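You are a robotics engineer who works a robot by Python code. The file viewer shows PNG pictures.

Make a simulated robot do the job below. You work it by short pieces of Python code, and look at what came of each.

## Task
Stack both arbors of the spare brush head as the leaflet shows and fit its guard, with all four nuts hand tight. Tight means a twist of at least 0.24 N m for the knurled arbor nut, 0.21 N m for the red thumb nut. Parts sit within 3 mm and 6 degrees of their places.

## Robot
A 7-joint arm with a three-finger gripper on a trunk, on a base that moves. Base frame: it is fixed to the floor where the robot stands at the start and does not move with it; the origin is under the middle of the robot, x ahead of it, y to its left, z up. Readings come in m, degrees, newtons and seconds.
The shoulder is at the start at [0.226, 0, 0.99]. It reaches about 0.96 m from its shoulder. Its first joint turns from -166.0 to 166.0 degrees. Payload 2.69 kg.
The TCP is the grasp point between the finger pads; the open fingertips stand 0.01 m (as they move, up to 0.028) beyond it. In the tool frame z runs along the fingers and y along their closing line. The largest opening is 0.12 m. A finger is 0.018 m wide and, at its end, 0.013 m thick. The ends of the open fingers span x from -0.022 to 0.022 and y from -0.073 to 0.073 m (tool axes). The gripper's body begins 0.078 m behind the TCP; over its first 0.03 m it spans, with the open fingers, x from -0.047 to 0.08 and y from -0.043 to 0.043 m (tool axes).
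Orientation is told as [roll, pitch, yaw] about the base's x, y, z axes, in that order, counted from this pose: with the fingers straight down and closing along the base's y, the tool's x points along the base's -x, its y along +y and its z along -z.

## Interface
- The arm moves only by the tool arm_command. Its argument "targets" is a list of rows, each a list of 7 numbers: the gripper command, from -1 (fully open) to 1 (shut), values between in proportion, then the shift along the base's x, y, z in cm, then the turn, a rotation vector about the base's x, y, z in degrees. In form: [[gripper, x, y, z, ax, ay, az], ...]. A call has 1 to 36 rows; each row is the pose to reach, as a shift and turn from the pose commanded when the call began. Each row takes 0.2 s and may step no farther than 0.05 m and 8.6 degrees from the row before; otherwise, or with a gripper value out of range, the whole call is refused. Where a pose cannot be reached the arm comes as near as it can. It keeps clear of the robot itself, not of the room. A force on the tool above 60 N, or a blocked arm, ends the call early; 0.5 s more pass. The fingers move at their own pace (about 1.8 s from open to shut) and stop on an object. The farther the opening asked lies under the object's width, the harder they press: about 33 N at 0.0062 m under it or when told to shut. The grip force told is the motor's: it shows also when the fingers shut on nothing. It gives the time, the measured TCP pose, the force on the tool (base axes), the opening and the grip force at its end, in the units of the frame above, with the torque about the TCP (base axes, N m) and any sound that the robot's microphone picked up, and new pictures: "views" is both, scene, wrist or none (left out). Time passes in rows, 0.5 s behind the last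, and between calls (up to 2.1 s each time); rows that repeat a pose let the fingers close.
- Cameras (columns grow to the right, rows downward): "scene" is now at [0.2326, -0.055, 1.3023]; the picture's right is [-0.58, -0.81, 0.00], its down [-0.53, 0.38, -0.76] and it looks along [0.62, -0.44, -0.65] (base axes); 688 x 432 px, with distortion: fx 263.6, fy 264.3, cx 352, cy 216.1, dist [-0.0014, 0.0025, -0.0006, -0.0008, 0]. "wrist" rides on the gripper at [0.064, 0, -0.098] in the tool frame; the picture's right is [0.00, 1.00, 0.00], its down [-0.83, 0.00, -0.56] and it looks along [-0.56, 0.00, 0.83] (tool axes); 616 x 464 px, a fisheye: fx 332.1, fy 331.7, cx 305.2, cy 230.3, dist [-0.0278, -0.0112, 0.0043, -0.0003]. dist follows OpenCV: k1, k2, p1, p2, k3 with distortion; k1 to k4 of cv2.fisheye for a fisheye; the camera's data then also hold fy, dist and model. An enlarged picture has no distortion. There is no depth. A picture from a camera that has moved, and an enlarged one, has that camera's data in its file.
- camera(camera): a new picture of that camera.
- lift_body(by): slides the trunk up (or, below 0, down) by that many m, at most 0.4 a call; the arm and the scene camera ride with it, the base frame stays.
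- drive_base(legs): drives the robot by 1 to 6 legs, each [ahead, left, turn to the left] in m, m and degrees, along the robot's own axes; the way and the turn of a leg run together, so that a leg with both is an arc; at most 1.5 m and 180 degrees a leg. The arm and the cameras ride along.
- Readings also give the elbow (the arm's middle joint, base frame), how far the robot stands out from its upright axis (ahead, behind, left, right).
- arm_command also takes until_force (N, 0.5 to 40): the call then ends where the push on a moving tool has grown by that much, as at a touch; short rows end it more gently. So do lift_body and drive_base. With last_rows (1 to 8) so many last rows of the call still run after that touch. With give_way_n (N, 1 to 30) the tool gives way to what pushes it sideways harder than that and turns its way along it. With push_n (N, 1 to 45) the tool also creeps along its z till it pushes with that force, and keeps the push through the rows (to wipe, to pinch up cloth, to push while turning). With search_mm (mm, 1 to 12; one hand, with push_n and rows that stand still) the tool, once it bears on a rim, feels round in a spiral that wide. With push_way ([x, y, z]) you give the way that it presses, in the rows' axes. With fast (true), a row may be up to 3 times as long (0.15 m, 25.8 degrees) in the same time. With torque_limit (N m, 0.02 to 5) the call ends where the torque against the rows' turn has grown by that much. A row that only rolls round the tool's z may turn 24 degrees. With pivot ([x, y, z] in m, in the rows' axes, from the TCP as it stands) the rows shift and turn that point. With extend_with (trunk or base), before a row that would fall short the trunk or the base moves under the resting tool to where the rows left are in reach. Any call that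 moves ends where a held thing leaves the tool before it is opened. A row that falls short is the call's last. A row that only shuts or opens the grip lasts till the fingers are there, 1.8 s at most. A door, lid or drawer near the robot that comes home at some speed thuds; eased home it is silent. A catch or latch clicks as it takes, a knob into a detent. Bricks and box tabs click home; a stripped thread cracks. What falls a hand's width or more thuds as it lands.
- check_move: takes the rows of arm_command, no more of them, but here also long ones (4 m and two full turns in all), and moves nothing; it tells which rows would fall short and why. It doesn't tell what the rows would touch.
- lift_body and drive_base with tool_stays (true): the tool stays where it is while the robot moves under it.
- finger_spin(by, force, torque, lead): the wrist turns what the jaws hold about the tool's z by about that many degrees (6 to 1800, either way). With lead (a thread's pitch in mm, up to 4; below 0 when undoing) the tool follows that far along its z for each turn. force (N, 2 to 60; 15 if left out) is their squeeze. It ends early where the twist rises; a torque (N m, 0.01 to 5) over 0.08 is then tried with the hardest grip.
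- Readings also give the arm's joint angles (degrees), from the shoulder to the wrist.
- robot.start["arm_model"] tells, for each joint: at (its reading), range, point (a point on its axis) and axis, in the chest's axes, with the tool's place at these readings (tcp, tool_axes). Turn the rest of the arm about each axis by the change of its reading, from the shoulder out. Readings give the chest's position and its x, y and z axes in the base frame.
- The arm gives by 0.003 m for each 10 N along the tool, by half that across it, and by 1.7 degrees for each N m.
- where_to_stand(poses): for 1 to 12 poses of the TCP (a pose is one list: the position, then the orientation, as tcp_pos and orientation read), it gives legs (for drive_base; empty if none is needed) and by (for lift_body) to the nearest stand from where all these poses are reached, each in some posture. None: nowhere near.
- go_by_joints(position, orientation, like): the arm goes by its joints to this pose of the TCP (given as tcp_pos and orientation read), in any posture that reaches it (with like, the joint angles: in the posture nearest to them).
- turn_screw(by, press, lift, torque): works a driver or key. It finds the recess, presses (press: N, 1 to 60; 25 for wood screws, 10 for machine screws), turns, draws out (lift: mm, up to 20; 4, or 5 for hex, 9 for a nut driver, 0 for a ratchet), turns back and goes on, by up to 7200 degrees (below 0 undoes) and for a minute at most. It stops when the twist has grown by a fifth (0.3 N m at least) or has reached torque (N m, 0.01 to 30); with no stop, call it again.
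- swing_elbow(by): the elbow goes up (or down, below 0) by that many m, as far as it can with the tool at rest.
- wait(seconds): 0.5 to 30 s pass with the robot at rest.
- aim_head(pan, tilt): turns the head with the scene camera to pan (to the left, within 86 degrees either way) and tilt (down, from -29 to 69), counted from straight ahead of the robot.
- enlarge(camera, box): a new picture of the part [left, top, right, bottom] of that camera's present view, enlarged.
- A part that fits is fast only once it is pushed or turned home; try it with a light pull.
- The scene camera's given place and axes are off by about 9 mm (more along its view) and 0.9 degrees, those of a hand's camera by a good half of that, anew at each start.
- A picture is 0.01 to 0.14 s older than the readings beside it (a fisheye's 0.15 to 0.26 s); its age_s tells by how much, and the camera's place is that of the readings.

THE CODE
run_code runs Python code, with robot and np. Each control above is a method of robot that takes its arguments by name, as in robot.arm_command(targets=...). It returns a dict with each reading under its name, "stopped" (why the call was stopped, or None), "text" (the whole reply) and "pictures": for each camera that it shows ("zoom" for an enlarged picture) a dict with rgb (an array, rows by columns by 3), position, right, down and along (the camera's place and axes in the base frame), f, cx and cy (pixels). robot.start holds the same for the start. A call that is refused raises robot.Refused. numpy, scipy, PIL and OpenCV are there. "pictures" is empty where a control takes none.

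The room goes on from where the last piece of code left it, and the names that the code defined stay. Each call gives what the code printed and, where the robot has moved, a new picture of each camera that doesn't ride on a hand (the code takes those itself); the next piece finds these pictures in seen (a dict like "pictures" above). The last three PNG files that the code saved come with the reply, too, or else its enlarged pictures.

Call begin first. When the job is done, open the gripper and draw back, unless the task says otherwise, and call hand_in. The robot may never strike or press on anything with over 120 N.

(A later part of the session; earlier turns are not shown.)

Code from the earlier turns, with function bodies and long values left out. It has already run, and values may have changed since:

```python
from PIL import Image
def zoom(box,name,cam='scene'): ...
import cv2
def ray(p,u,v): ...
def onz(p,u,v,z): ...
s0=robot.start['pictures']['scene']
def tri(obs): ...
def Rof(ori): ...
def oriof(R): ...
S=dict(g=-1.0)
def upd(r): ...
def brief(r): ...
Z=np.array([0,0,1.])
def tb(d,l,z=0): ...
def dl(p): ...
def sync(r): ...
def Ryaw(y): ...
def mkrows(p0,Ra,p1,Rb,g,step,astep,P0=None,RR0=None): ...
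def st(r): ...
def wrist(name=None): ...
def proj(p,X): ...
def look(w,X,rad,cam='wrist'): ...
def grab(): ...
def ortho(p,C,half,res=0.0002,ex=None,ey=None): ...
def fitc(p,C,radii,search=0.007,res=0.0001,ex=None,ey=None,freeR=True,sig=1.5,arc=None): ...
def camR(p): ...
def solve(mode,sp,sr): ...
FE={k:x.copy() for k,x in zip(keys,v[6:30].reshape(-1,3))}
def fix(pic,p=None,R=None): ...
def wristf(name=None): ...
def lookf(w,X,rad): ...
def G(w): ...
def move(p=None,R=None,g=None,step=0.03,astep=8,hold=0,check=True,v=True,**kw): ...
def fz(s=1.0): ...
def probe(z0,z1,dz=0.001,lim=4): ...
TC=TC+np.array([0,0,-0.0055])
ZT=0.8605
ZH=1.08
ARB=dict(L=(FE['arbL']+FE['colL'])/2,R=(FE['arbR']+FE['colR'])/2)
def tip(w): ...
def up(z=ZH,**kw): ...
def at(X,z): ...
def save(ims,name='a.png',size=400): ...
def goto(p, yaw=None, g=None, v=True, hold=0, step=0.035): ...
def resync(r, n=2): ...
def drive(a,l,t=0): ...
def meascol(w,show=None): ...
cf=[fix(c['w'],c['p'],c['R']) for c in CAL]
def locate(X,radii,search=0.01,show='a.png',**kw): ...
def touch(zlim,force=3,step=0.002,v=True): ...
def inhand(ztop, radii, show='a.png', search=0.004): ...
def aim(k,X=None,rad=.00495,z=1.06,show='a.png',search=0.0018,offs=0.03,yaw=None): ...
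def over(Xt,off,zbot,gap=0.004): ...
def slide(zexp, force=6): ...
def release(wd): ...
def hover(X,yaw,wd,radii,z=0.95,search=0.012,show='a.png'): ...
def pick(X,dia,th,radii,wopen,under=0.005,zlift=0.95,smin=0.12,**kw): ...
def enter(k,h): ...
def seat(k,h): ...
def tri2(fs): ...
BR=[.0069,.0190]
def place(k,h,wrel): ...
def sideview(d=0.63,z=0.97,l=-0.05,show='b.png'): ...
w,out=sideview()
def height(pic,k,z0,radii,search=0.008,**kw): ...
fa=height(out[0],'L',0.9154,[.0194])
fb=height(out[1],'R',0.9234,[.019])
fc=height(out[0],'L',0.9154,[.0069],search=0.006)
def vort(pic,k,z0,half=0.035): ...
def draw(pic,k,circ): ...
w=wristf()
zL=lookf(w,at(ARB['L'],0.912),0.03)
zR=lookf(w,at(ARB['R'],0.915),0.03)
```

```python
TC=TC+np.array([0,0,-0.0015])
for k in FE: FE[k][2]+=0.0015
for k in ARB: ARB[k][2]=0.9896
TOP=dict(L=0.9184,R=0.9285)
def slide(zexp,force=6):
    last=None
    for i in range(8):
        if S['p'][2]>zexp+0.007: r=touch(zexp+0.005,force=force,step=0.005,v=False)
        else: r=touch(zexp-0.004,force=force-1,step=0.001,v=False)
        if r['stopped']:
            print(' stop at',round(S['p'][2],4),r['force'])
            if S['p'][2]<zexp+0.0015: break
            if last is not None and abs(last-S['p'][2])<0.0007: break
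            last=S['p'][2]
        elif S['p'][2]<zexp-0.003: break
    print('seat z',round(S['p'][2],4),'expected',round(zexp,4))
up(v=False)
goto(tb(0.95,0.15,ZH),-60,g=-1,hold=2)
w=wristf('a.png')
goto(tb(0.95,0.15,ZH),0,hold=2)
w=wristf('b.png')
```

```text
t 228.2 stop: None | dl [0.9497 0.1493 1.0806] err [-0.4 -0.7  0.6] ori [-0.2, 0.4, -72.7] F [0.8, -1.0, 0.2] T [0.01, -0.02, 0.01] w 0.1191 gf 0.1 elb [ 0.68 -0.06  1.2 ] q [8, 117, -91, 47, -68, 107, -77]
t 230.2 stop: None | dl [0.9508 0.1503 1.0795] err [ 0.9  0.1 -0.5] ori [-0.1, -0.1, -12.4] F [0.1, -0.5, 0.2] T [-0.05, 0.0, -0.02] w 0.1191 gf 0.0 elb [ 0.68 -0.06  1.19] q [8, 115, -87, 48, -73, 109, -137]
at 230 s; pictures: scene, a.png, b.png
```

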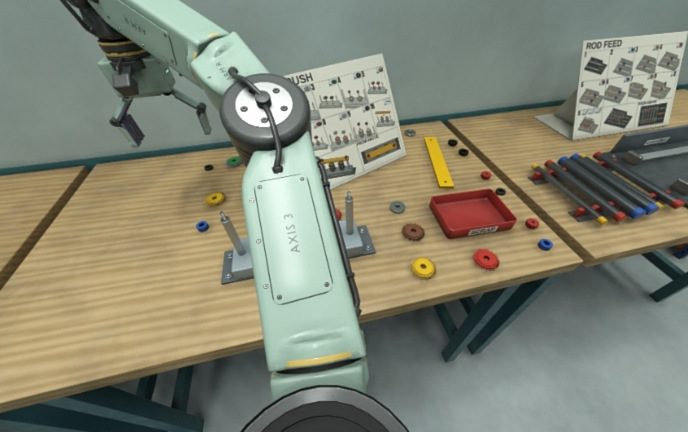

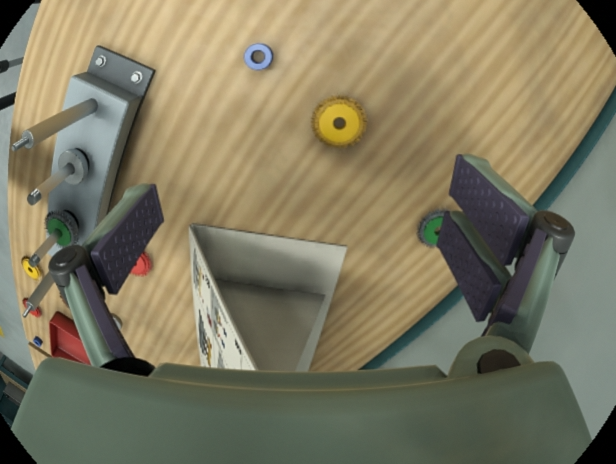

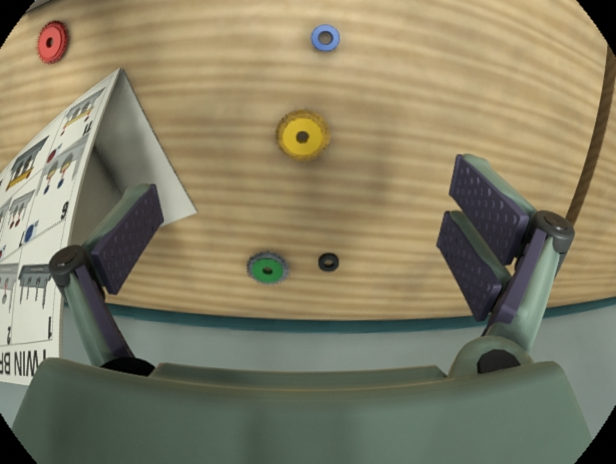

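```python
PT={}
for n,(u,v),zz in (('grnB',(267,269),.01),('spA',(328,262),.008),('yelB',(302,136),.01),('bluA',(325,38),.014),('leafFL',(121,68),0),('leafBL',(196,212),0),('back',(330,320),0)):
    PT[n]=onz(w,u,v,ZT+zz);print(n,dl(PT[n]))
print('edge',dl(onz(cf[6],300,727-464,ZT)))
def basepos():
    b=S['r']['robot x, y, heading'];return dl([b[0],b[1],0])[:2],b[2]
def station(d,l,yaw=None):
    b,hd=basepos()
    if S['p'][2]<ZH-0.001 and dl(S['p'])[0]<1.0: up(v=False)
    goto(tb(b[0]+0.226+0.29,b[1],ZH),yaw,v=False)
    dd,ll=d-b[0],l-b[1]
    legs=[[0,ll,0],[dd,0,0]] if dd>0 else [[dd,0,0],[0,ll,0]]
    legs=[[float(x) for x in g] for g in legs if np.abs(g).max()>0.004]
    if abs(hd+12.6)>0.8: legs=[[0,0,-12.6-hd]]+legs
    r=robot.drive_base(legs=legs);resync(r,6)
    print('drive stop:',r['stopped'],'base',basepos(),'tcp',dl(S['p']),oriof(S['R']),'w',S['r']['width'])
    if 'sound' in r['text']: print(r['text'])
    move(None,Ryaw(S['yaw']),v=False)
station(0.25,0.30,-45)
```

```text
grnB [1.1543 0.1024 0.8705]
spA [1.1441 0.178  0.8685]
yelB [0.9851 0.1468 0.8705]
bluA [0.8872 0.1676 0.8745]
leafFL [ 0.8974 -0.0452  0.8605]
leafBL [1.0774 0.021  0.8605]
back [1.262  0.1867 0.8605]
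edge [ 0.587  -0.0537  0.8605]
drive stop: None base (array([0.2502, 0.291 ]), -12.5) tcp [0.7668 0.2969 1.0794] [ -0.2  -0.2 -57.7] w 0.1191
at 241 s; pictures: scene
```

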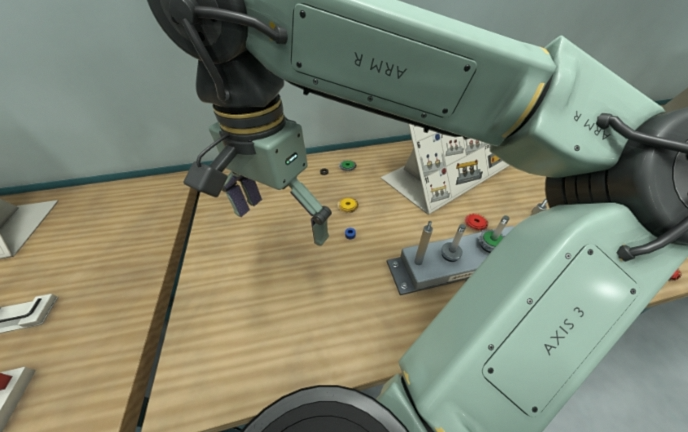

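```python
r=robot.drive_base(legs=[[0.06,0.02,0]]);resync(r,6);print(r['stopped'],basepos(),dl(S['p']))
move(None,Ryaw(S['yaw']),g=G(0.072),v=False)
goto(tb(0.95,0.25,1.0),-60)
goto(tb(1.08,0.20,0.98),-75)
w=wristf('a.png')
```

```text
None (array([0.3102, 0.3107]), -12.5) [0.826  0.3174 1.0787]
t 247.6 stop: None | dl [0.9495 0.2508 0.9996] err [-0.4  0.9 -0.4] ori [-0.1, 0.1, -72.3] F [-0.2, -0.3, 0.8] T [-0.02, 0.0, 0.08] w 0.0722 gf 0.1 elb [0.69 0.01 1.16] q [69, 110, -72, 111, -65, 99, -73]
t 248.9 stop: None | dl [1.08   0.1996 0.9796] err [-0.1 -0.4 -0.4] ori [-0.1, 0.4, -87.4] F [0.3, 0.7, -0.1] T [0.03, 0.0, -0.01] w 0.0722 gf 0.0 elb [0.76 0.05 1.15] q [56, 108, -83, 83, -72, 99, -75]
at 249 s; pictures: scene, a.png
```

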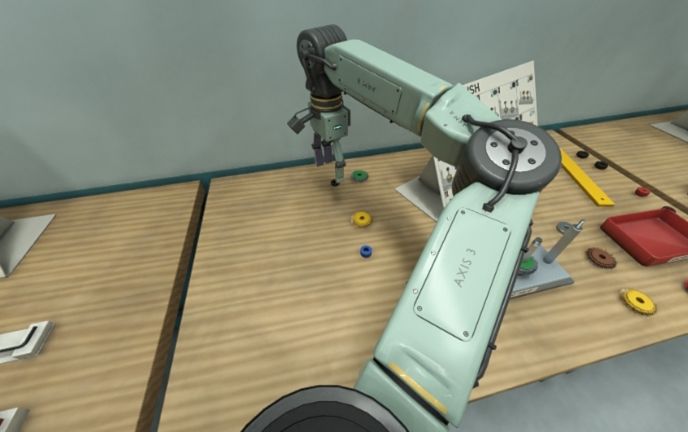

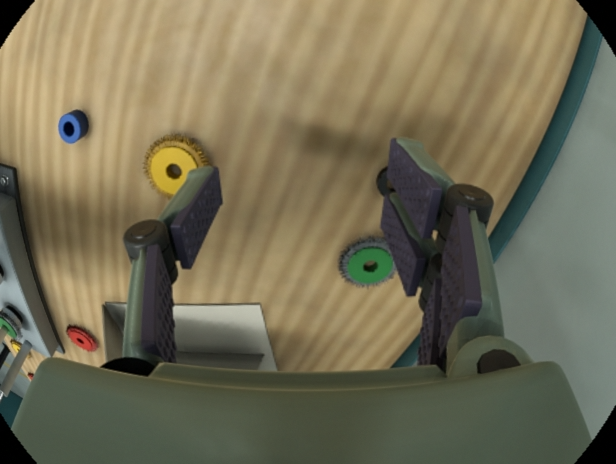

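```python
r=robot.swing_elbow(by=0.08);S['r']=r;st(r)
goto(tb(1.12,0.15,0.96),-75)
r=robot.swing_elbow(by=0.05);S['r']=r;st(r)
goto(at(PT['grnB'],0.94),-75,hold=2)
f=locate(PT['grnB'],BR,0.008,freeR=False)
```

```text
t 250.0 stop: None | dl [1.0796 0.1994 0.9805] err [-0.5 -0.5  0.5] ori [-0.1, 0.0, -87.4] F [0.0, -0.2, 0.5] T [0.02, 0.0, 0.0] w 0.0722 gf 0.0 elb [0.74 0.08 1.23] q [55, 123, -100, 83, -56, 85, -81]
t 250.9 stop: None | dl [1.1207 0.1484 0.9592] err [ 0.4 -1.7 -0.8] ori [-0.1, 0.3, -87.6] F [-0.1, -0.5, 0.8] T [-0.03, 0.0, -0.01] w 0.0722 gf 0.0 elb [0.77 0.07 1.16] q [52, 112, -95, 70, -68, 93, -87]
t 251.7 stop: None | dl [1.1195 0.1501 0.9611] err [-0.4  0.2  1.1] ori [0.1, -0.1, -87.4] F [0.5, -0.2, 0.1] T [-0.05, -0.06, -0.03] w 0.0722 gf 0.0 elb [0.76 0.09 1.21] q [50, 121, -109, 71, -54, 85, -92]
t 252.7 stop: None | dl [1.1549 0.1023 0.941 ] err [ 0.6 -0.2  1. ] ori [0.1, 0.0, -87.4] F [0.4, -0.2, 0.7] T [0.0, 0.01, 0.03] w 0.0722 gf 0.1 elb [0.79 0.09 1.16] q [46, 112, -106, 56, -63, 90, -98]
found [1.1596 0.1042 0.8705] r [ 6.9 19. ] s 0.198 shift [5.3 1.8]
at 253 s; pictures: scene, a.png
```

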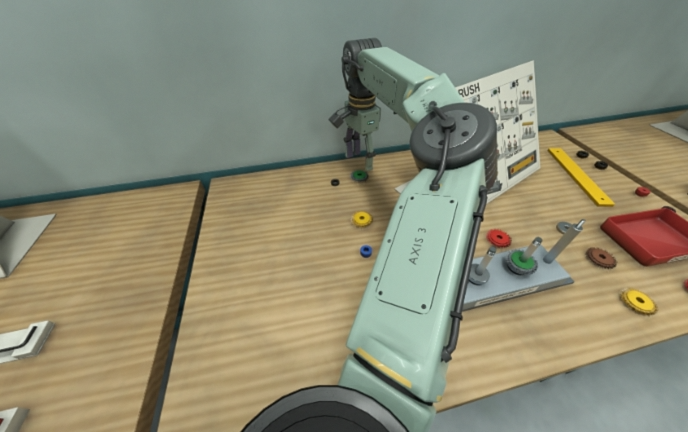

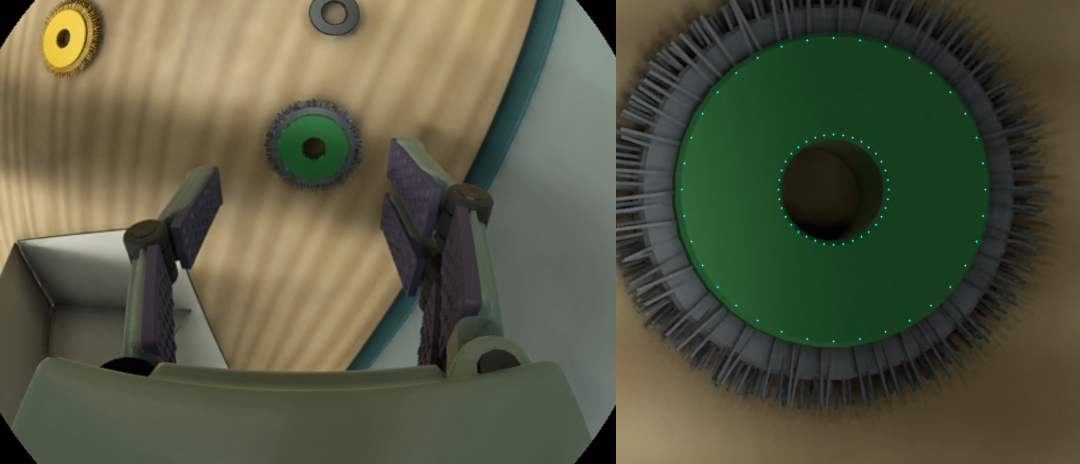

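```python
r=robot.swing_elbow(by=0.05);S['r']=r;st(r)
h=pick(f['X'],0.056,0.010,BR,0.072,under=0.005,freeR=False)
```

```text
t 253.7 stop: None | dl [1.155  0.1025 0.9411] err [ 0.8 -0.   1.1] ori [0.1, -0.1, -87.4] F [0.7, 0.3, -0.1] T [0.01, -0.01, 0.01] w 0.0722 gf 0.1 elb [0.79 0.13 1.21] q [41, 122, -129, 56, -42, 81, -105]
found [1.1591 0.1039 0.8705] r [ 6.9 19. ] s 0.192 shift [-0.6 -0.3]
t 258.3 stop: stopped in row 10: the force on the tool changed by as much as was asked; the commanded pose now lies on the row's line, as far along as the tool got | dl [1.1593 0.1047 0.8853] err [0.4 0.8 0. ] ori [0.1, -0.1, -87.4] F [0.3, 0.0, 0.9] T [-0.01, 0.0, 0.01] w 0.0722 gf 0.1 elb [0.8  0.09 1.15] q [45, 112, -114, 58, -59, 82, -99]
found [1.1603 0.104  0.8705] r [ 6.9 19. ] s 0.212 shift [1.2 0.1]
t 260.5 stop: None | dl [1.16   0.1039 0.8902] err [-0.3 -0.   1.2] ori [0.2, 0.0, -87.4] F [-0.4, 0.5, -0.1] T [-0.02, 0.0, -0.02] w 0.0547 gf 15.9 elb [0.8  0.09 1.15] q [45, 112, -114, 58, -58, 83, -99]
t 262.2 stop: None | dl [1.1599 0.1035 0.9501] err [-0.5 -0.4  0.1] ori [0.1, 0.0, -87.4] F [-0.1, 0.4, -0.9] T [-0.02, 0.01, -0.05] w 0.0547 gf 15.4 elb [0.8  0.1  1.17] q [44, 114, -110, 53, -59, 90, -100]
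in hand [ 0.37 -0.13 18.2 ] r [ 6.77 19.21] s 0.283
at 262 s; pictures: scene, a.png, b.png
```

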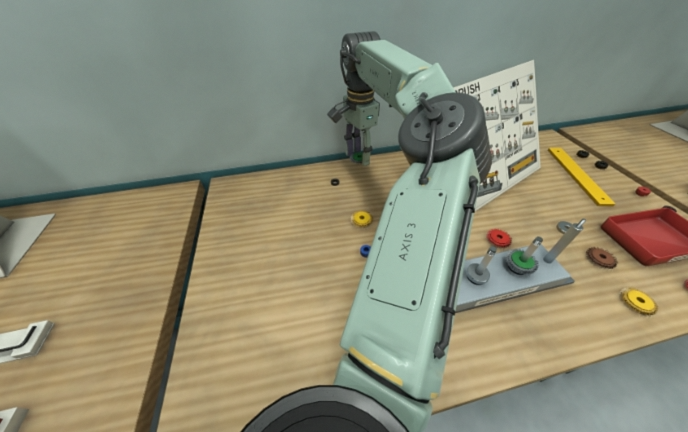

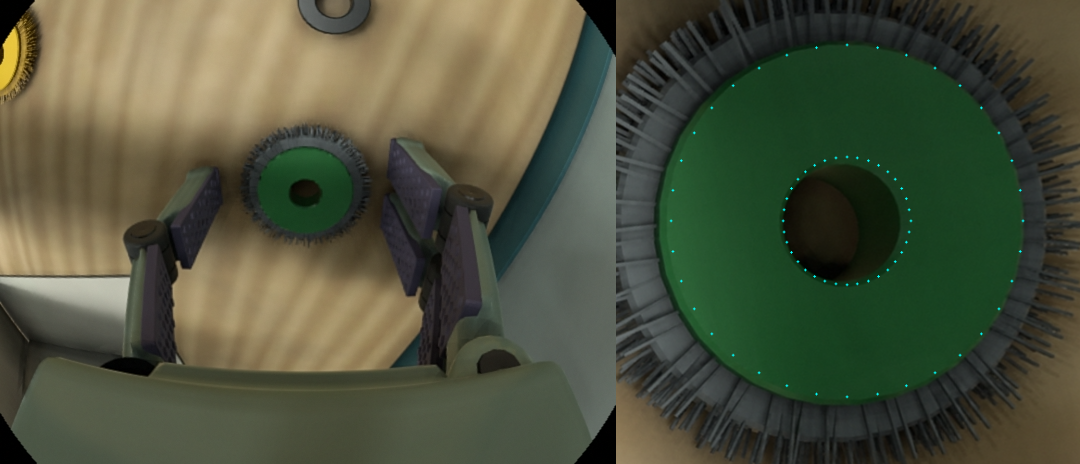

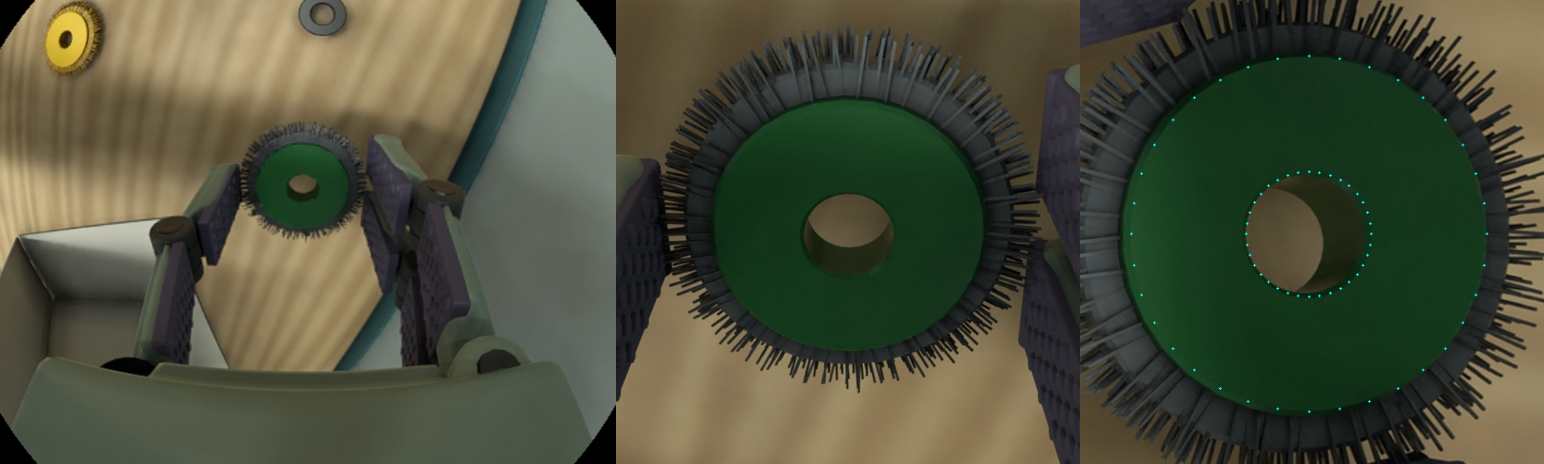

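```python
goto(tb(1.08,0.2,0.98),v=False);goto(tb(0.95,0.27,1.04),-120,v=False)
station(0.13,-0.045,-180)
def enter(k,h):
    a=aim(k,search=0.0025);assert a['s']>0.08
    h1=inhand(h['zb']-h['th'],h['radii'],None);assert np.linalg.norm(h1['off']-h['off'])<0.001,'part shifted in hand'
    Xt=a['X']*0.8+ARB[k]*0.2
    over(Xt,(h1['off']+h['off'])/2,h['zb'])
    ze=ARB[k][2]+h['zb']
    r=touch(ze-0.012,force=5,step=0.0015,v=False)
    depth=ze-S['p'][2];print('entered mm',round(depth*1000,1),r['force'])
    return depth
place('L',h,0.070)
```

```text
drive stop: None base (array([ 0.1298, -0.0418]), -12.6) tcp [ 0.6439 -0.0404  1.0796] [  0.    0.  167.8] w 0.0547
t 280.4 stop: None | dl [0.7508 0.0231 1.0606] err [ 0.1 -0.5  0.6] ori [0.0, -0.1, 75.8] F [0.4, -0.1, -0.7] T [0.0, 0.01, 0.04] w 0.0547 gf 15.4 elb [ 0.56 -0.27  1.22] q [55, 119, -68, 108, -55, 99, 153]
tip [ 0.7503 -0.0062  0.9896] shift [0.63 0.24] s 0.396
in hand [ 0.47 -0.05 18.2 ] r [ 6.77 19.18] s 0.309
entered mm 12.0 [0.1, -0.1, -0.9]
 stop at 0.9466 [1.2, 0.6, 0.7]
seat z 0.9466 expected 0.9466
in hand [ 0.72 -0.07 18.2 ] r [ 6.96 19.08] s 0.271
seat err mm 0.0
t 292.4 stop: None | dl [ 0.751  -0.0077  1.078 ] err [ 0.4 -2.  -2. ] ori [0.1, -0.1, 75.9] F [0.2, -0.2, 0.6] T [-0.02, 0.0, -0.02] w 0.07 gf 0.1 elb [ 0.54 -0.29  1.22] q [59, 119, -66, 106, -54, 102, 149]
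TOP {'L': 0.9284, 'R': 0.9285}
at 292 s; pictures: scene, a.png, b.png, c.png
```

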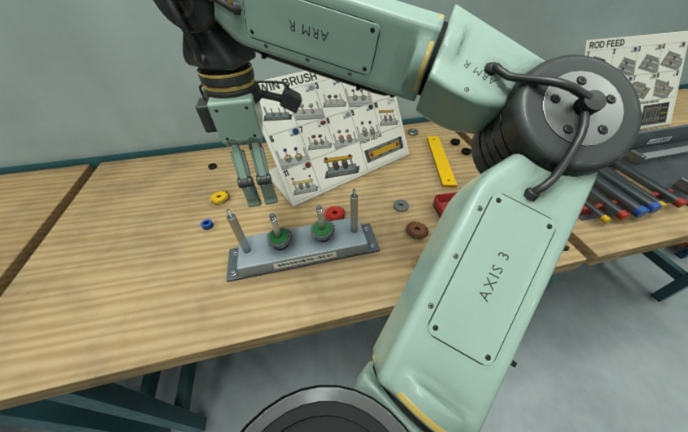

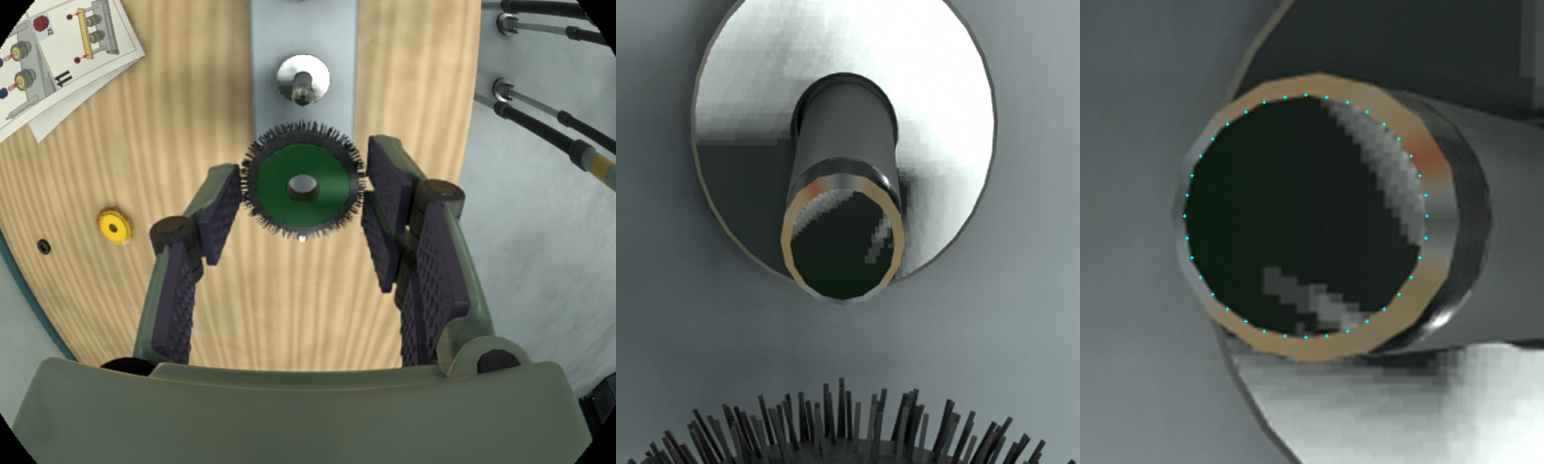

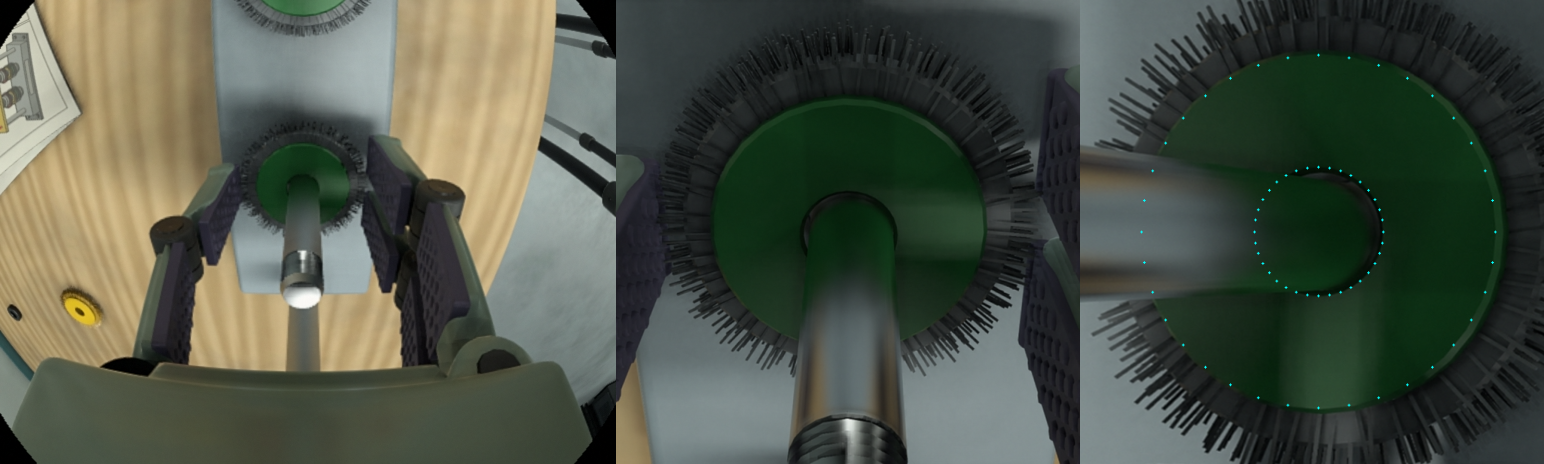

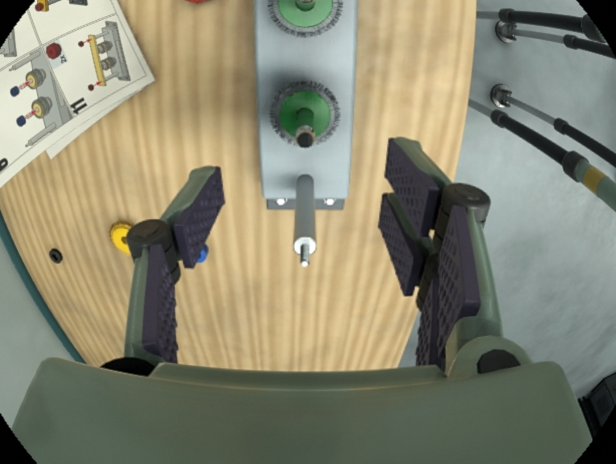

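```python
station(0.31,0.31,-90)
goto(tb(0.95,0.27,1.02),-75,g=G(0.044),v=False)
goto(tb(1.10,0.21,0.96),-75,v=False)
r=robot.swing_elbow(by=0.05);S['r']=r
X=tb(1.149,0.18,ZT+0.008)
goto(at(X,0.93),-75,hold=2)
f1=locate(X,[.0069,.0125],0.008)
move(S['p']+S['R']@np.array([0.05,0,0]),hold=2);f2=locate(f1['X'],f1['r'],0.005,'b.png')
move(S['p']+S['R']@np.array([-0.09,0,0]),hold=2);f3=locate(f1['X'],f1['r'],0.005,None)
X=tri2([f1,f2,f3]);save([f1['z']['rgb'],f2['z']['rgb']],'c.png',600)
```

```text
drive stop: None base (array([0.3099, 0.313 ]), -12.4) tcp [0.826  0.3079 1.079 ] [   0.2       0.1714 -102.8   ] w 0.07
t 311.9 stop: None | dl [1.1479 0.1791 0.9291] err [-1.3 -0.6 -0.9] ori [-0.2, 0.2, -87.8] F [0.0, 0.2, -0.2] T [-0.01, -0.01, -0.02] w 0.0441 gf 0.0 elb [0.8  0.09 1.14] q [46, 108, -95, 66, -72, 93, -85]
found [1.1511 0.1804 0.8685] r [ 7.01 12.44] s 0.329 shift [2.1 0.4]
t 312.8 stop: None | dl [1.1357 0.2276 0.9299] err [-0.5 -0.6 -0.1] ori [0.0, 0.1, -87.9] F [0.1, -0.7, 0.5] T [-0.01, -0.01, 0.0] w 0.0441 gf 0.1 elb [0.8  0.09 1.15] q [45, 109, -94, 73, -71, 92, -78]
found [1.1502 0.1813 0.8685] r [ 6.8  12.35] s 0.294 shift [-0.9  0.8]
t 314.2 stop: None | dl [1.1588 0.1409 0.9308] err [-0.7 -0.4  0.8] ori [-0.1, 0.2, -87.9] F [0.2, -0.2, 0.2] T [0.01, 0.0, 0.01] w 0.0441 gf 0.0 elb [0.8  0.09 1.13] q [45, 107, -96, 59, -73, 94, -91]
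found [1.1493 0.181  0.8685] r [ 6.93 12.35] s 0.546 shift [-1.8  0.5]
tri [1.1502 0.1809 0.8686] top above table 8.05 [0.9585 0.3525 0.9014]
at 314 s; pictures: scene, a.png, b.png, c.png
```

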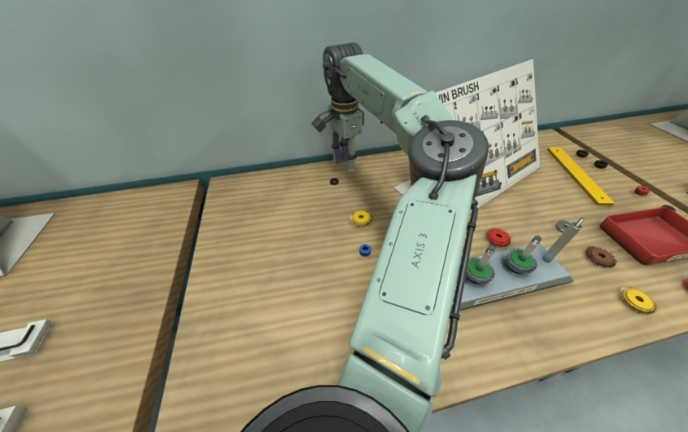

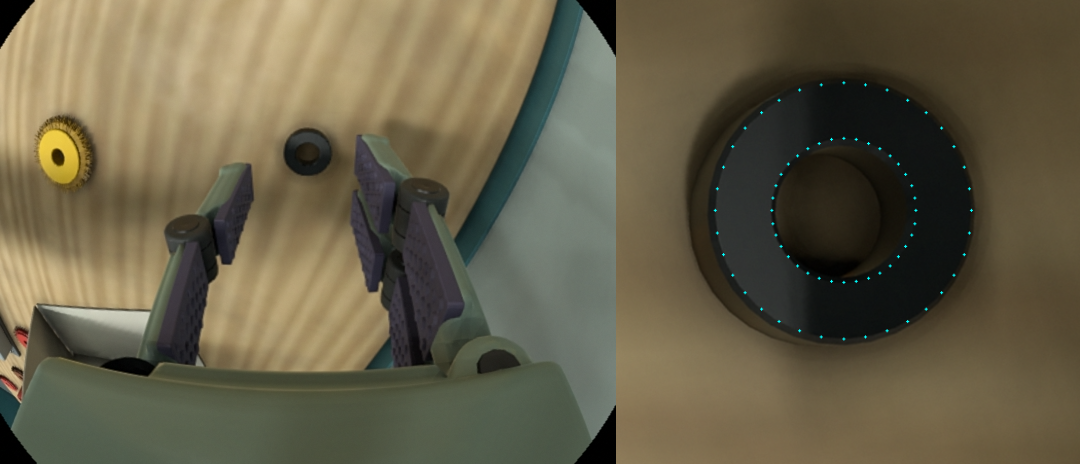

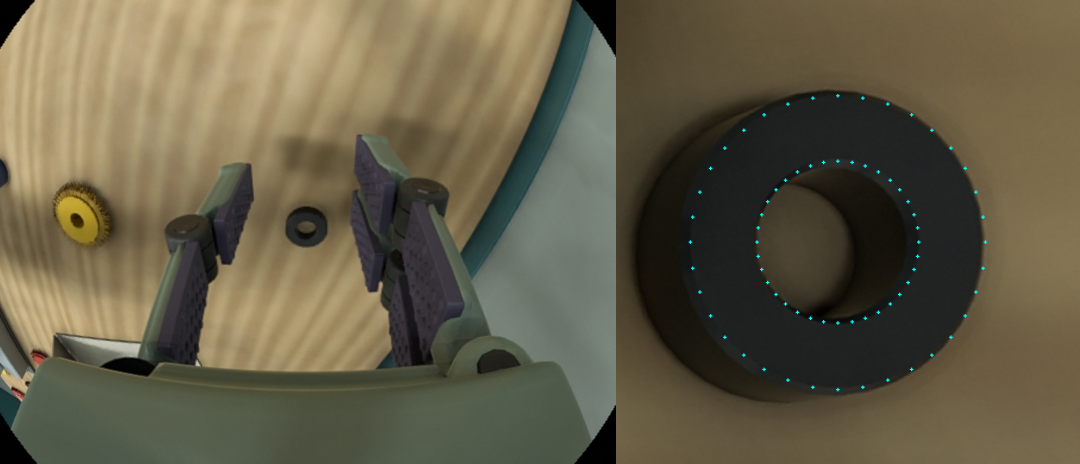

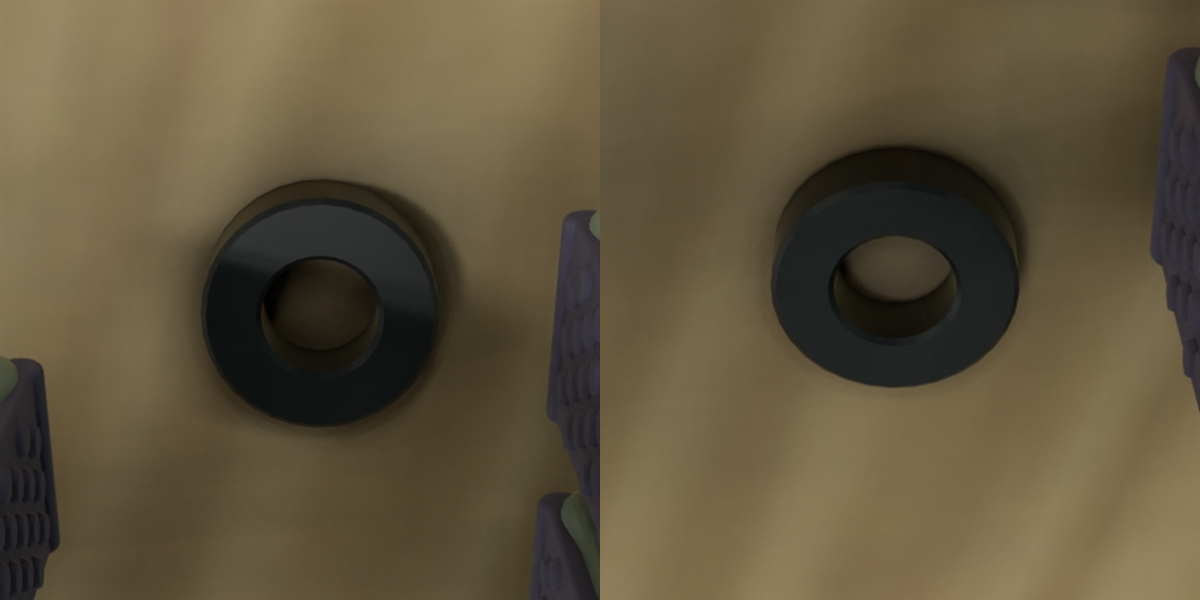

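```python
def elbow_up(zmin=1.2):
    e=S['r']['elbow'][2]
    if e<zmin-0.01:
        r=robot.swing_elbow(by=float(zmin-e));S['r']=r;print('elbow',dl(r['elbow']))
SP=[.0069,.0124]
X=at(X,ZT+.008);move(at(X,0.93),v=False);elbow_up(1.21)
h=pick(X,0.026,0.008,SP,0.044,under=0.0045)
```

```text
elbow [0.7924 0.1306 1.2073]
found [1.1499 0.1812 0.8685] r [ 6.96 12.36] s 0.323 shift [-0.3  0.3]
t 320.4 stop: stopped in row 9: the force on the tool changed by as much as was asked; the commanded pose now lies on the row's line, as far along as the tool got | dl [1.15   0.182  0.8879] err [0.3 0.8 0. ] ori [0.0, 0.0, -87.9] F [0.1, 0.6, 0.4] T [-0.02, -0.02, 0.01] w 0.0441 gf 0.1 elb [0.8  0.1  1.16] q [44, 112, -109, 68, -62, 82, -86]
found [1.1503 0.1805 0.8685] r [ 6.97 12.36] s 0.321 shift [ 0.4 -0.7]
t 323.4 stop: None | dl [1.1505 0.1803 0.8881] err [ 0.1 -0.2 -0.8] ori [-0.1, 0.1, -87.8] F [-0.3, 0.6, 0.3] T [-0.02, -0.04, 0.02] w 0.0243 gf 12.7 elb [0.8  0.1  1.16] q [44, 112, -109, 68, -62, 82, -87]
t 325.1 stop: None | dl [1.1497 0.1811 0.9496] err [-0.5  0.7 -0.4] ori [-0.1, 0.1, -87.8] F [-0.4, -0.3, -0.8] T [0.01, 0.03, 0.01] w 0.0243 gf 12.4 elb [0.8  0.1  1.16] q [44, 112, -100, 64, -66, 91, -87]
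in hand [ 0.62  0.56 21.  ] r [ 6.42 12.97] s 0.518
at 325 s; pictures: scene, a.png, b.png
```

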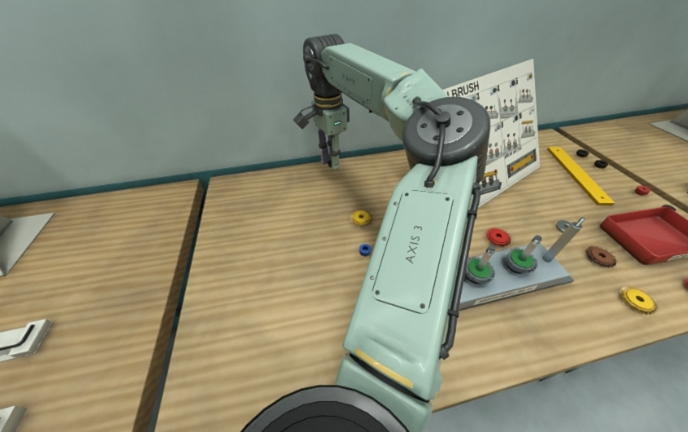

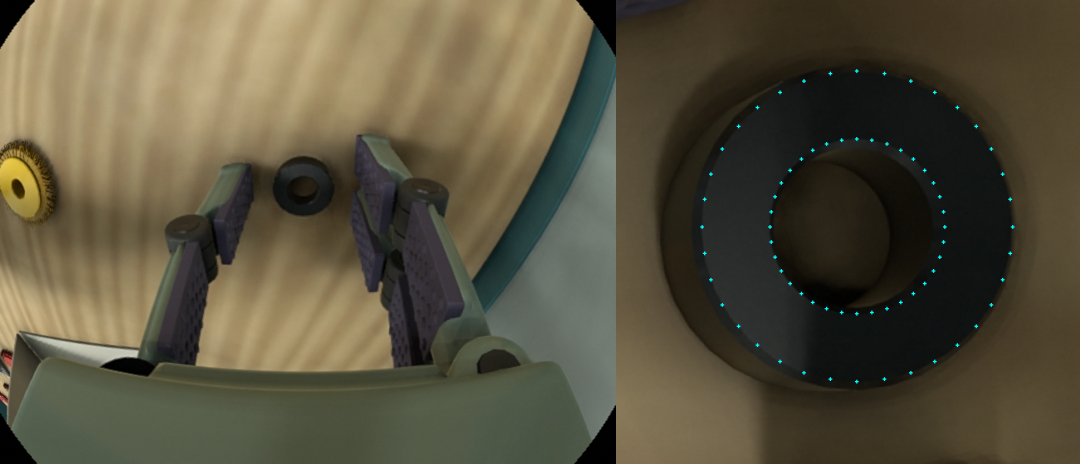

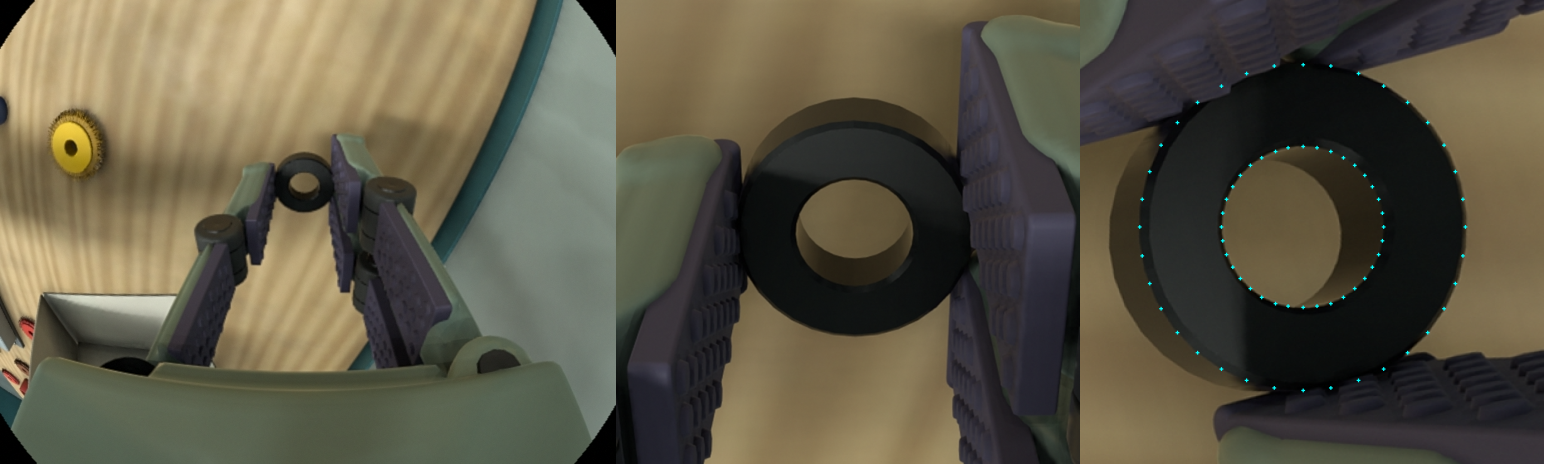

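```python
goto(tb(1.08,0.2,0.98),v=False);goto(tb(0.95,0.27,1.04),-120,v=False)
station(0.13,-0.045,-180)
place('L',h,0.040)
```

```text
drive stop: None base (array([ 0.1317, -0.0467]), -12.6) tcp [ 0.6458 -0.0442  1.0797] [ -0.0571   0.     167.2   ] w 0.0243
t 341.7 stop: None | dl [0.7503 0.0231 1.0595] err [-0.4 -0.4 -0.5] ori [0.2, 0.0, 76.0] F [0.6, 0.0, -0.7] T [-0.01, 0.03, 0.01] w 0.0243 gf 12.6 elb [ 0.57 -0.28  1.21] q [53, 118, -68, 108, -56, 100, 155]
tip [ 0.7504 -0.0063  0.9896] shift [0.67 0.14] s 0.362
in hand [ 0.27  0.72 21.  ] r [ 6.81 12.58] s 0.435
entered mm 12.0 [0.3, -0.3, 0.9]
 stop at 0.9564 [-0.1, 0.4, -0.4]
seat z 0.9564 expected 0.9574
in hand [ 0.32  0.76 21.  ] r [ 6.75 12.55] s 0.293
seat err mm -1.0
t 353.6 stop: None | dl [ 0.7511 -0.0058  1.0805] err [0.2 0.  0.5] ori [0.1, 0.0, 76.0] F [0.6, -0.7, -0.1] T [0.02, -0.02, -0.01] w 0.0398 gf 0.0 elb [ 0.55 -0.29  1.21] q [56, 118, -65, 106, -56, 104, 152]
TOP {'L': 0.9364, 'R': 0.9285}
at 354 s; pictures: scene, a.png, b.png, c.png
```

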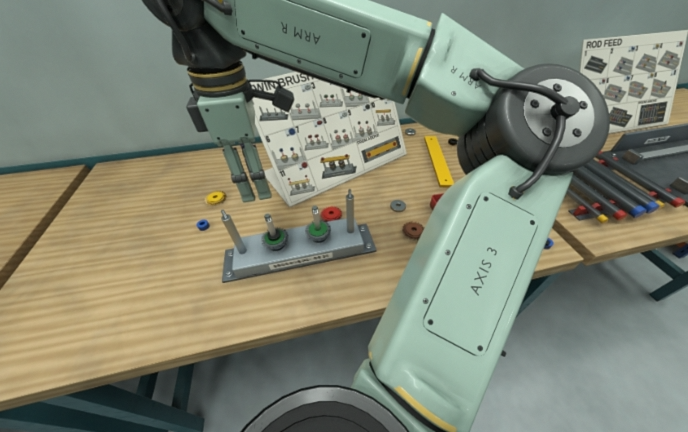

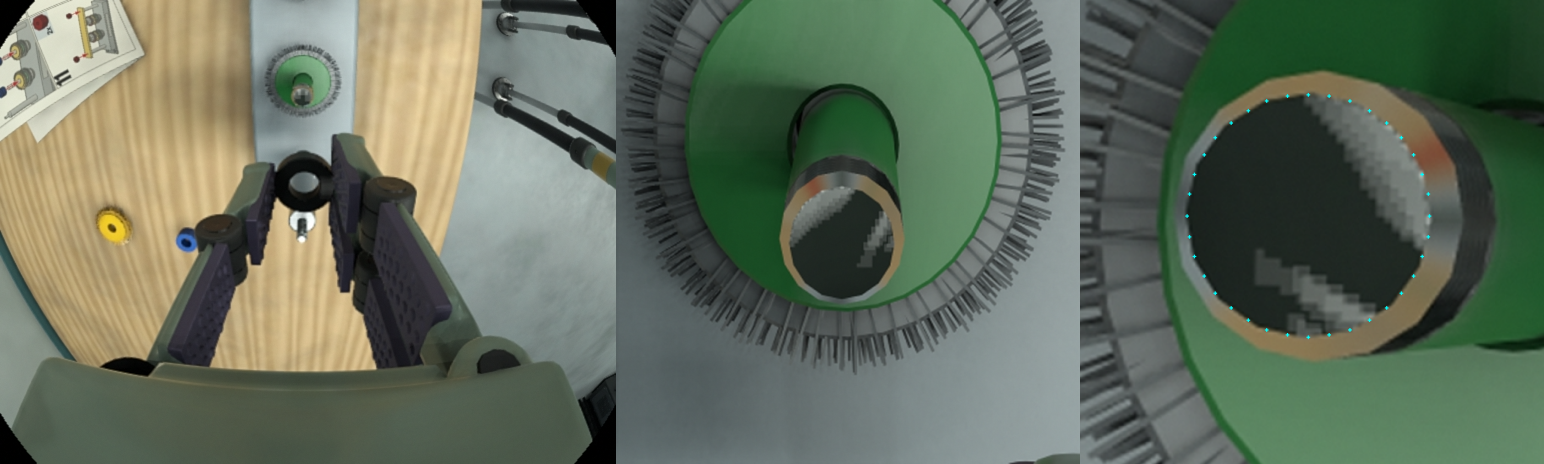

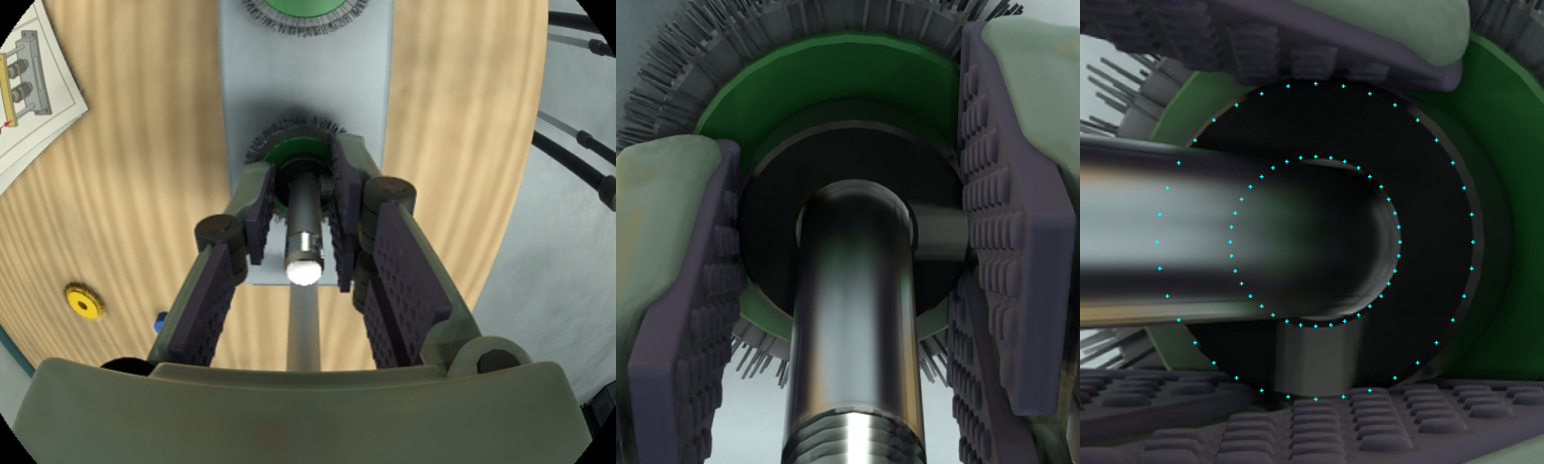

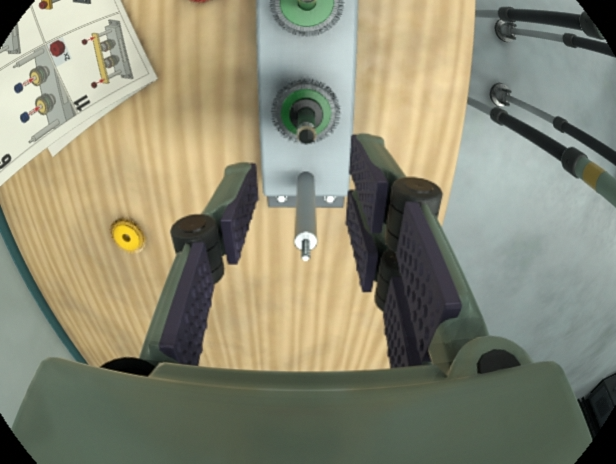

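```python
station(0.15,-0.33,-90)
goto(tb(0.72,-0.52,1.06),0,g=-1,hold=2);w1=wristf('a.png')
goto(tb(0.93,-0.55,1.04),0,hold=2);w2=wristf('b.png')
```

```text
drive stop: None base (array([ 0.1472, -0.3303]), -12.7) tcp [ 0.6653 -0.3312  1.0786] [   0.1    0.  -103. ] w 0.0398
t 369.0 stop: None | dl [ 0.7194 -0.5188  1.0609] err [-0.3  1.3  0.9] ori [-0.1, 0.2, -12.2] F [0.4, -0.6, -0.4] T [-0.03, 0.01, 0.01] w 0.1199 gf 0.1 elb [ 0.42 -0.67  1.15] q [87, 108, -60, 109, -62, 110, -149]
t 371.0 stop: None | dl [ 0.9294 -0.5489  1.0393] err [-0.3  1.2 -0.7] ori [-0.1, 0.2, -12.2] F [-0.1, -0.8, -0.1] T [-0.02, 0.0, 0.0] w 0.1199 gf 0.1 elb [ 0.59 -0.59  1.15] q [55, 109, -78, 64, -78, 109, -167]
at 371 s; pictures: scene, a.png, b.png
```

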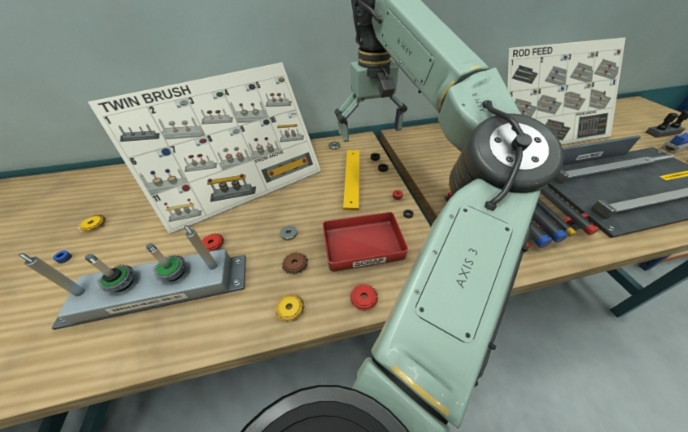

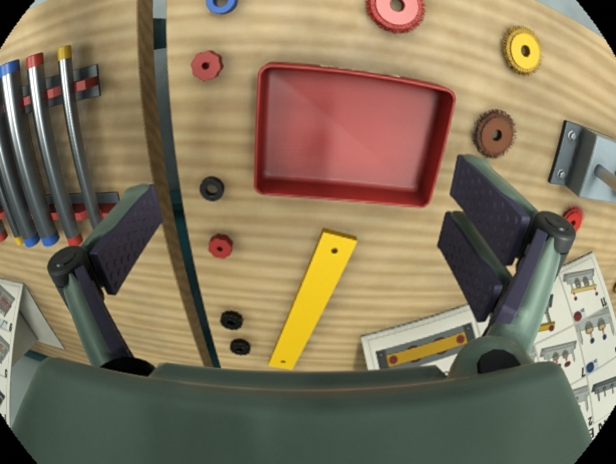

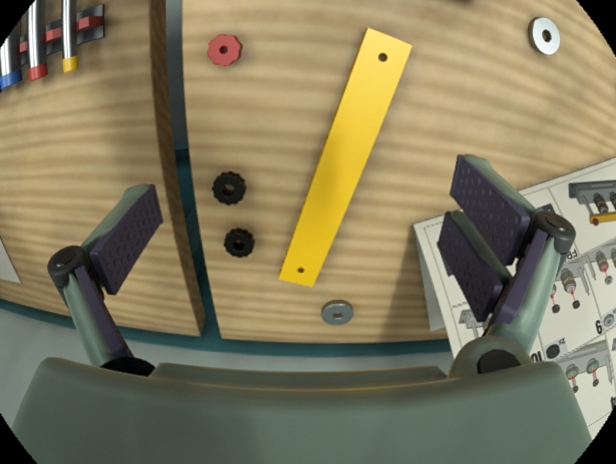

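```python
for n,ww,(u,v),zz in (('spB',w1,(211,188),.008),('tn2',w1,(206,65),.014),('bluB',w1,(221,-2),.014),('redF',w1,(396,5),.01),('yelF',w1,(522,50),.01),('trayBR',w1,(255,192),.03),('trayFR',w1,(259,65),.03),('trayFL',w1,(455,92),.03),('trayBL',w1,(430,207),.03),
  ('tn1',w2,(224,49),.014),('nut2',w2,(229,188),.012),('nut1',w2,(239,243),.012),('wFar',w2,(337,312),.0093),('wM',w2,(545,35),.0093),('g0',w2,(382.5,57.5),.008),('g1',w2,(300.5,270),.008),('leafFR',w2,(413,224),0),('leafBR',w2,(430,331),0)):
    PT[n]=onz(ww,u,v,ZT+zz);print(n,dl(PT[n]))
print(np.linalg.norm(PT['g0']-PT['g1']))
sc=seen['scene'];print(dl(tri([(s0,345,55),(sc,281,63)])[0]),dl(tri([(s0,223,79),(sc,89,101)])[0]))
```

```text
spB [ 0.8027 -0.6164  0.8685]
tn2 [ 0.6771 -0.6068  0.8745]
bluB [ 0.6156 -0.591   0.8745]
redF [ 0.6211 -0.4423  0.8705]
yelF [ 0.6382 -0.3057  0.8705]
trayBR [ 0.797  -0.5668  0.8905]
trayFR [ 0.6796 -0.5573  0.8905]
trayFL [ 0.6942 -0.389   0.8905]
trayBL [ 0.8114 -0.3954  0.8905]
tn1 [ 0.8735 -0.6148  0.8745]
nut2 [ 1.0015 -0.6209  0.8725]
nut1 [ 1.0644 -0.6179  0.8725]
wFar [ 1.1702 -0.5108  0.8698]
wM [ 0.8255 -0.321   0.8698]
g0 [ 0.8813 -0.4868  0.8685]
g1 [ 1.1032 -0.555   0.8685]
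leafFR [ 1.048  -0.4363  0.8605]
leafBR [ 1.2296 -0.3702  0.8605]
0.23207124833961978
[ 1.1752 -0.3779  1.135 ] [1.0422 0.0097 1.1271]
at 371 s; pictures: none, as the robot has not moved
```

```python
goto(tb(0.85,-0.6,1.04),-90,g=G(0.042),v=False)
goto(at(PT['spB'],1.0),v=False);up(0.94,hold=2)
f=locate(PT['spB'],SP,0.008,'c.png')
h=pick(f['X'],0.026,0.008,SP,0.042,under=0.005)
```

```text
t 375.6 stop: None | dl [ 0.8021 -0.6165  0.9403] err [-0.6  0.1  0.3] ori [0.1, -0.1, -102.4] F [0.1, 0.7, -0.3] T [-0.04, -0.02, -0.01] w 0.0424 gf 0.1 elb [ 0.45 -0.67  1.13] q [83, 106, -83, 95, -73, 95, -76]
found [ 0.8048 -0.6144  0.8685] r [ 6.96 12.37] s 0.483 shift [2.  2.1]
found [ 0.8049 -0.6145  0.8685] r [ 6.94 12.33] s 0.499 shift [ 0.1 -0.1]
t 379.9 stop: stopped in row 9: the force on the tool changed by as much as was asked; the commanded pose now lies on the row's line, as far along as the tool got | dl [ 0.8033 -0.6136  0.8896] err [-1.4  1.1  0. ] ori [0.0, 0.1, -102.3] F [0.5, 0.3, 0.9] T [0.03, 0.01, 0.01] w 0.0424 gf 0.0 elb [ 0.45 -0.67  1.11] q [83, 103, -87, 98, -77, 91, -75]
found [ 0.8058 -0.6153  0.8685] r [ 7.03 12.49] s 0.515 shift [ 0.9 -0.8]
t 382.1 stop: None | dl [ 0.8049 -0.6144  0.8884] err [-0.7  1.  -2.1] ori [0.1, 0.1, -102.3] F [-0.7, 0.1, -0.6] T [0.0, -0.03, 0.02] w 0.0238 gf 12.1 elb [ 0.45 -0.68  1.11] q [83, 103, -87, 98, -77, 91, -75]
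t 383.7 stop: None | dl [ 0.804  -0.6146  0.9474] err [-1.6  1.  -2.6] ori [0.1, 0.1, -102.3] F [0.5, -0.6, -1.0] T [0.0, -0.01, 0.0] w 0.0238 gf 11.7 elb [ 0.45 -0.67  1.14] q [82, 107, -83, 94, -73, 96, -76]
in hand [ 1.2   0.15 21.  ] r [ 6.98 12.37] s 0.521
at 384 s; pictures: scene, c.png, a.png, b.png
```

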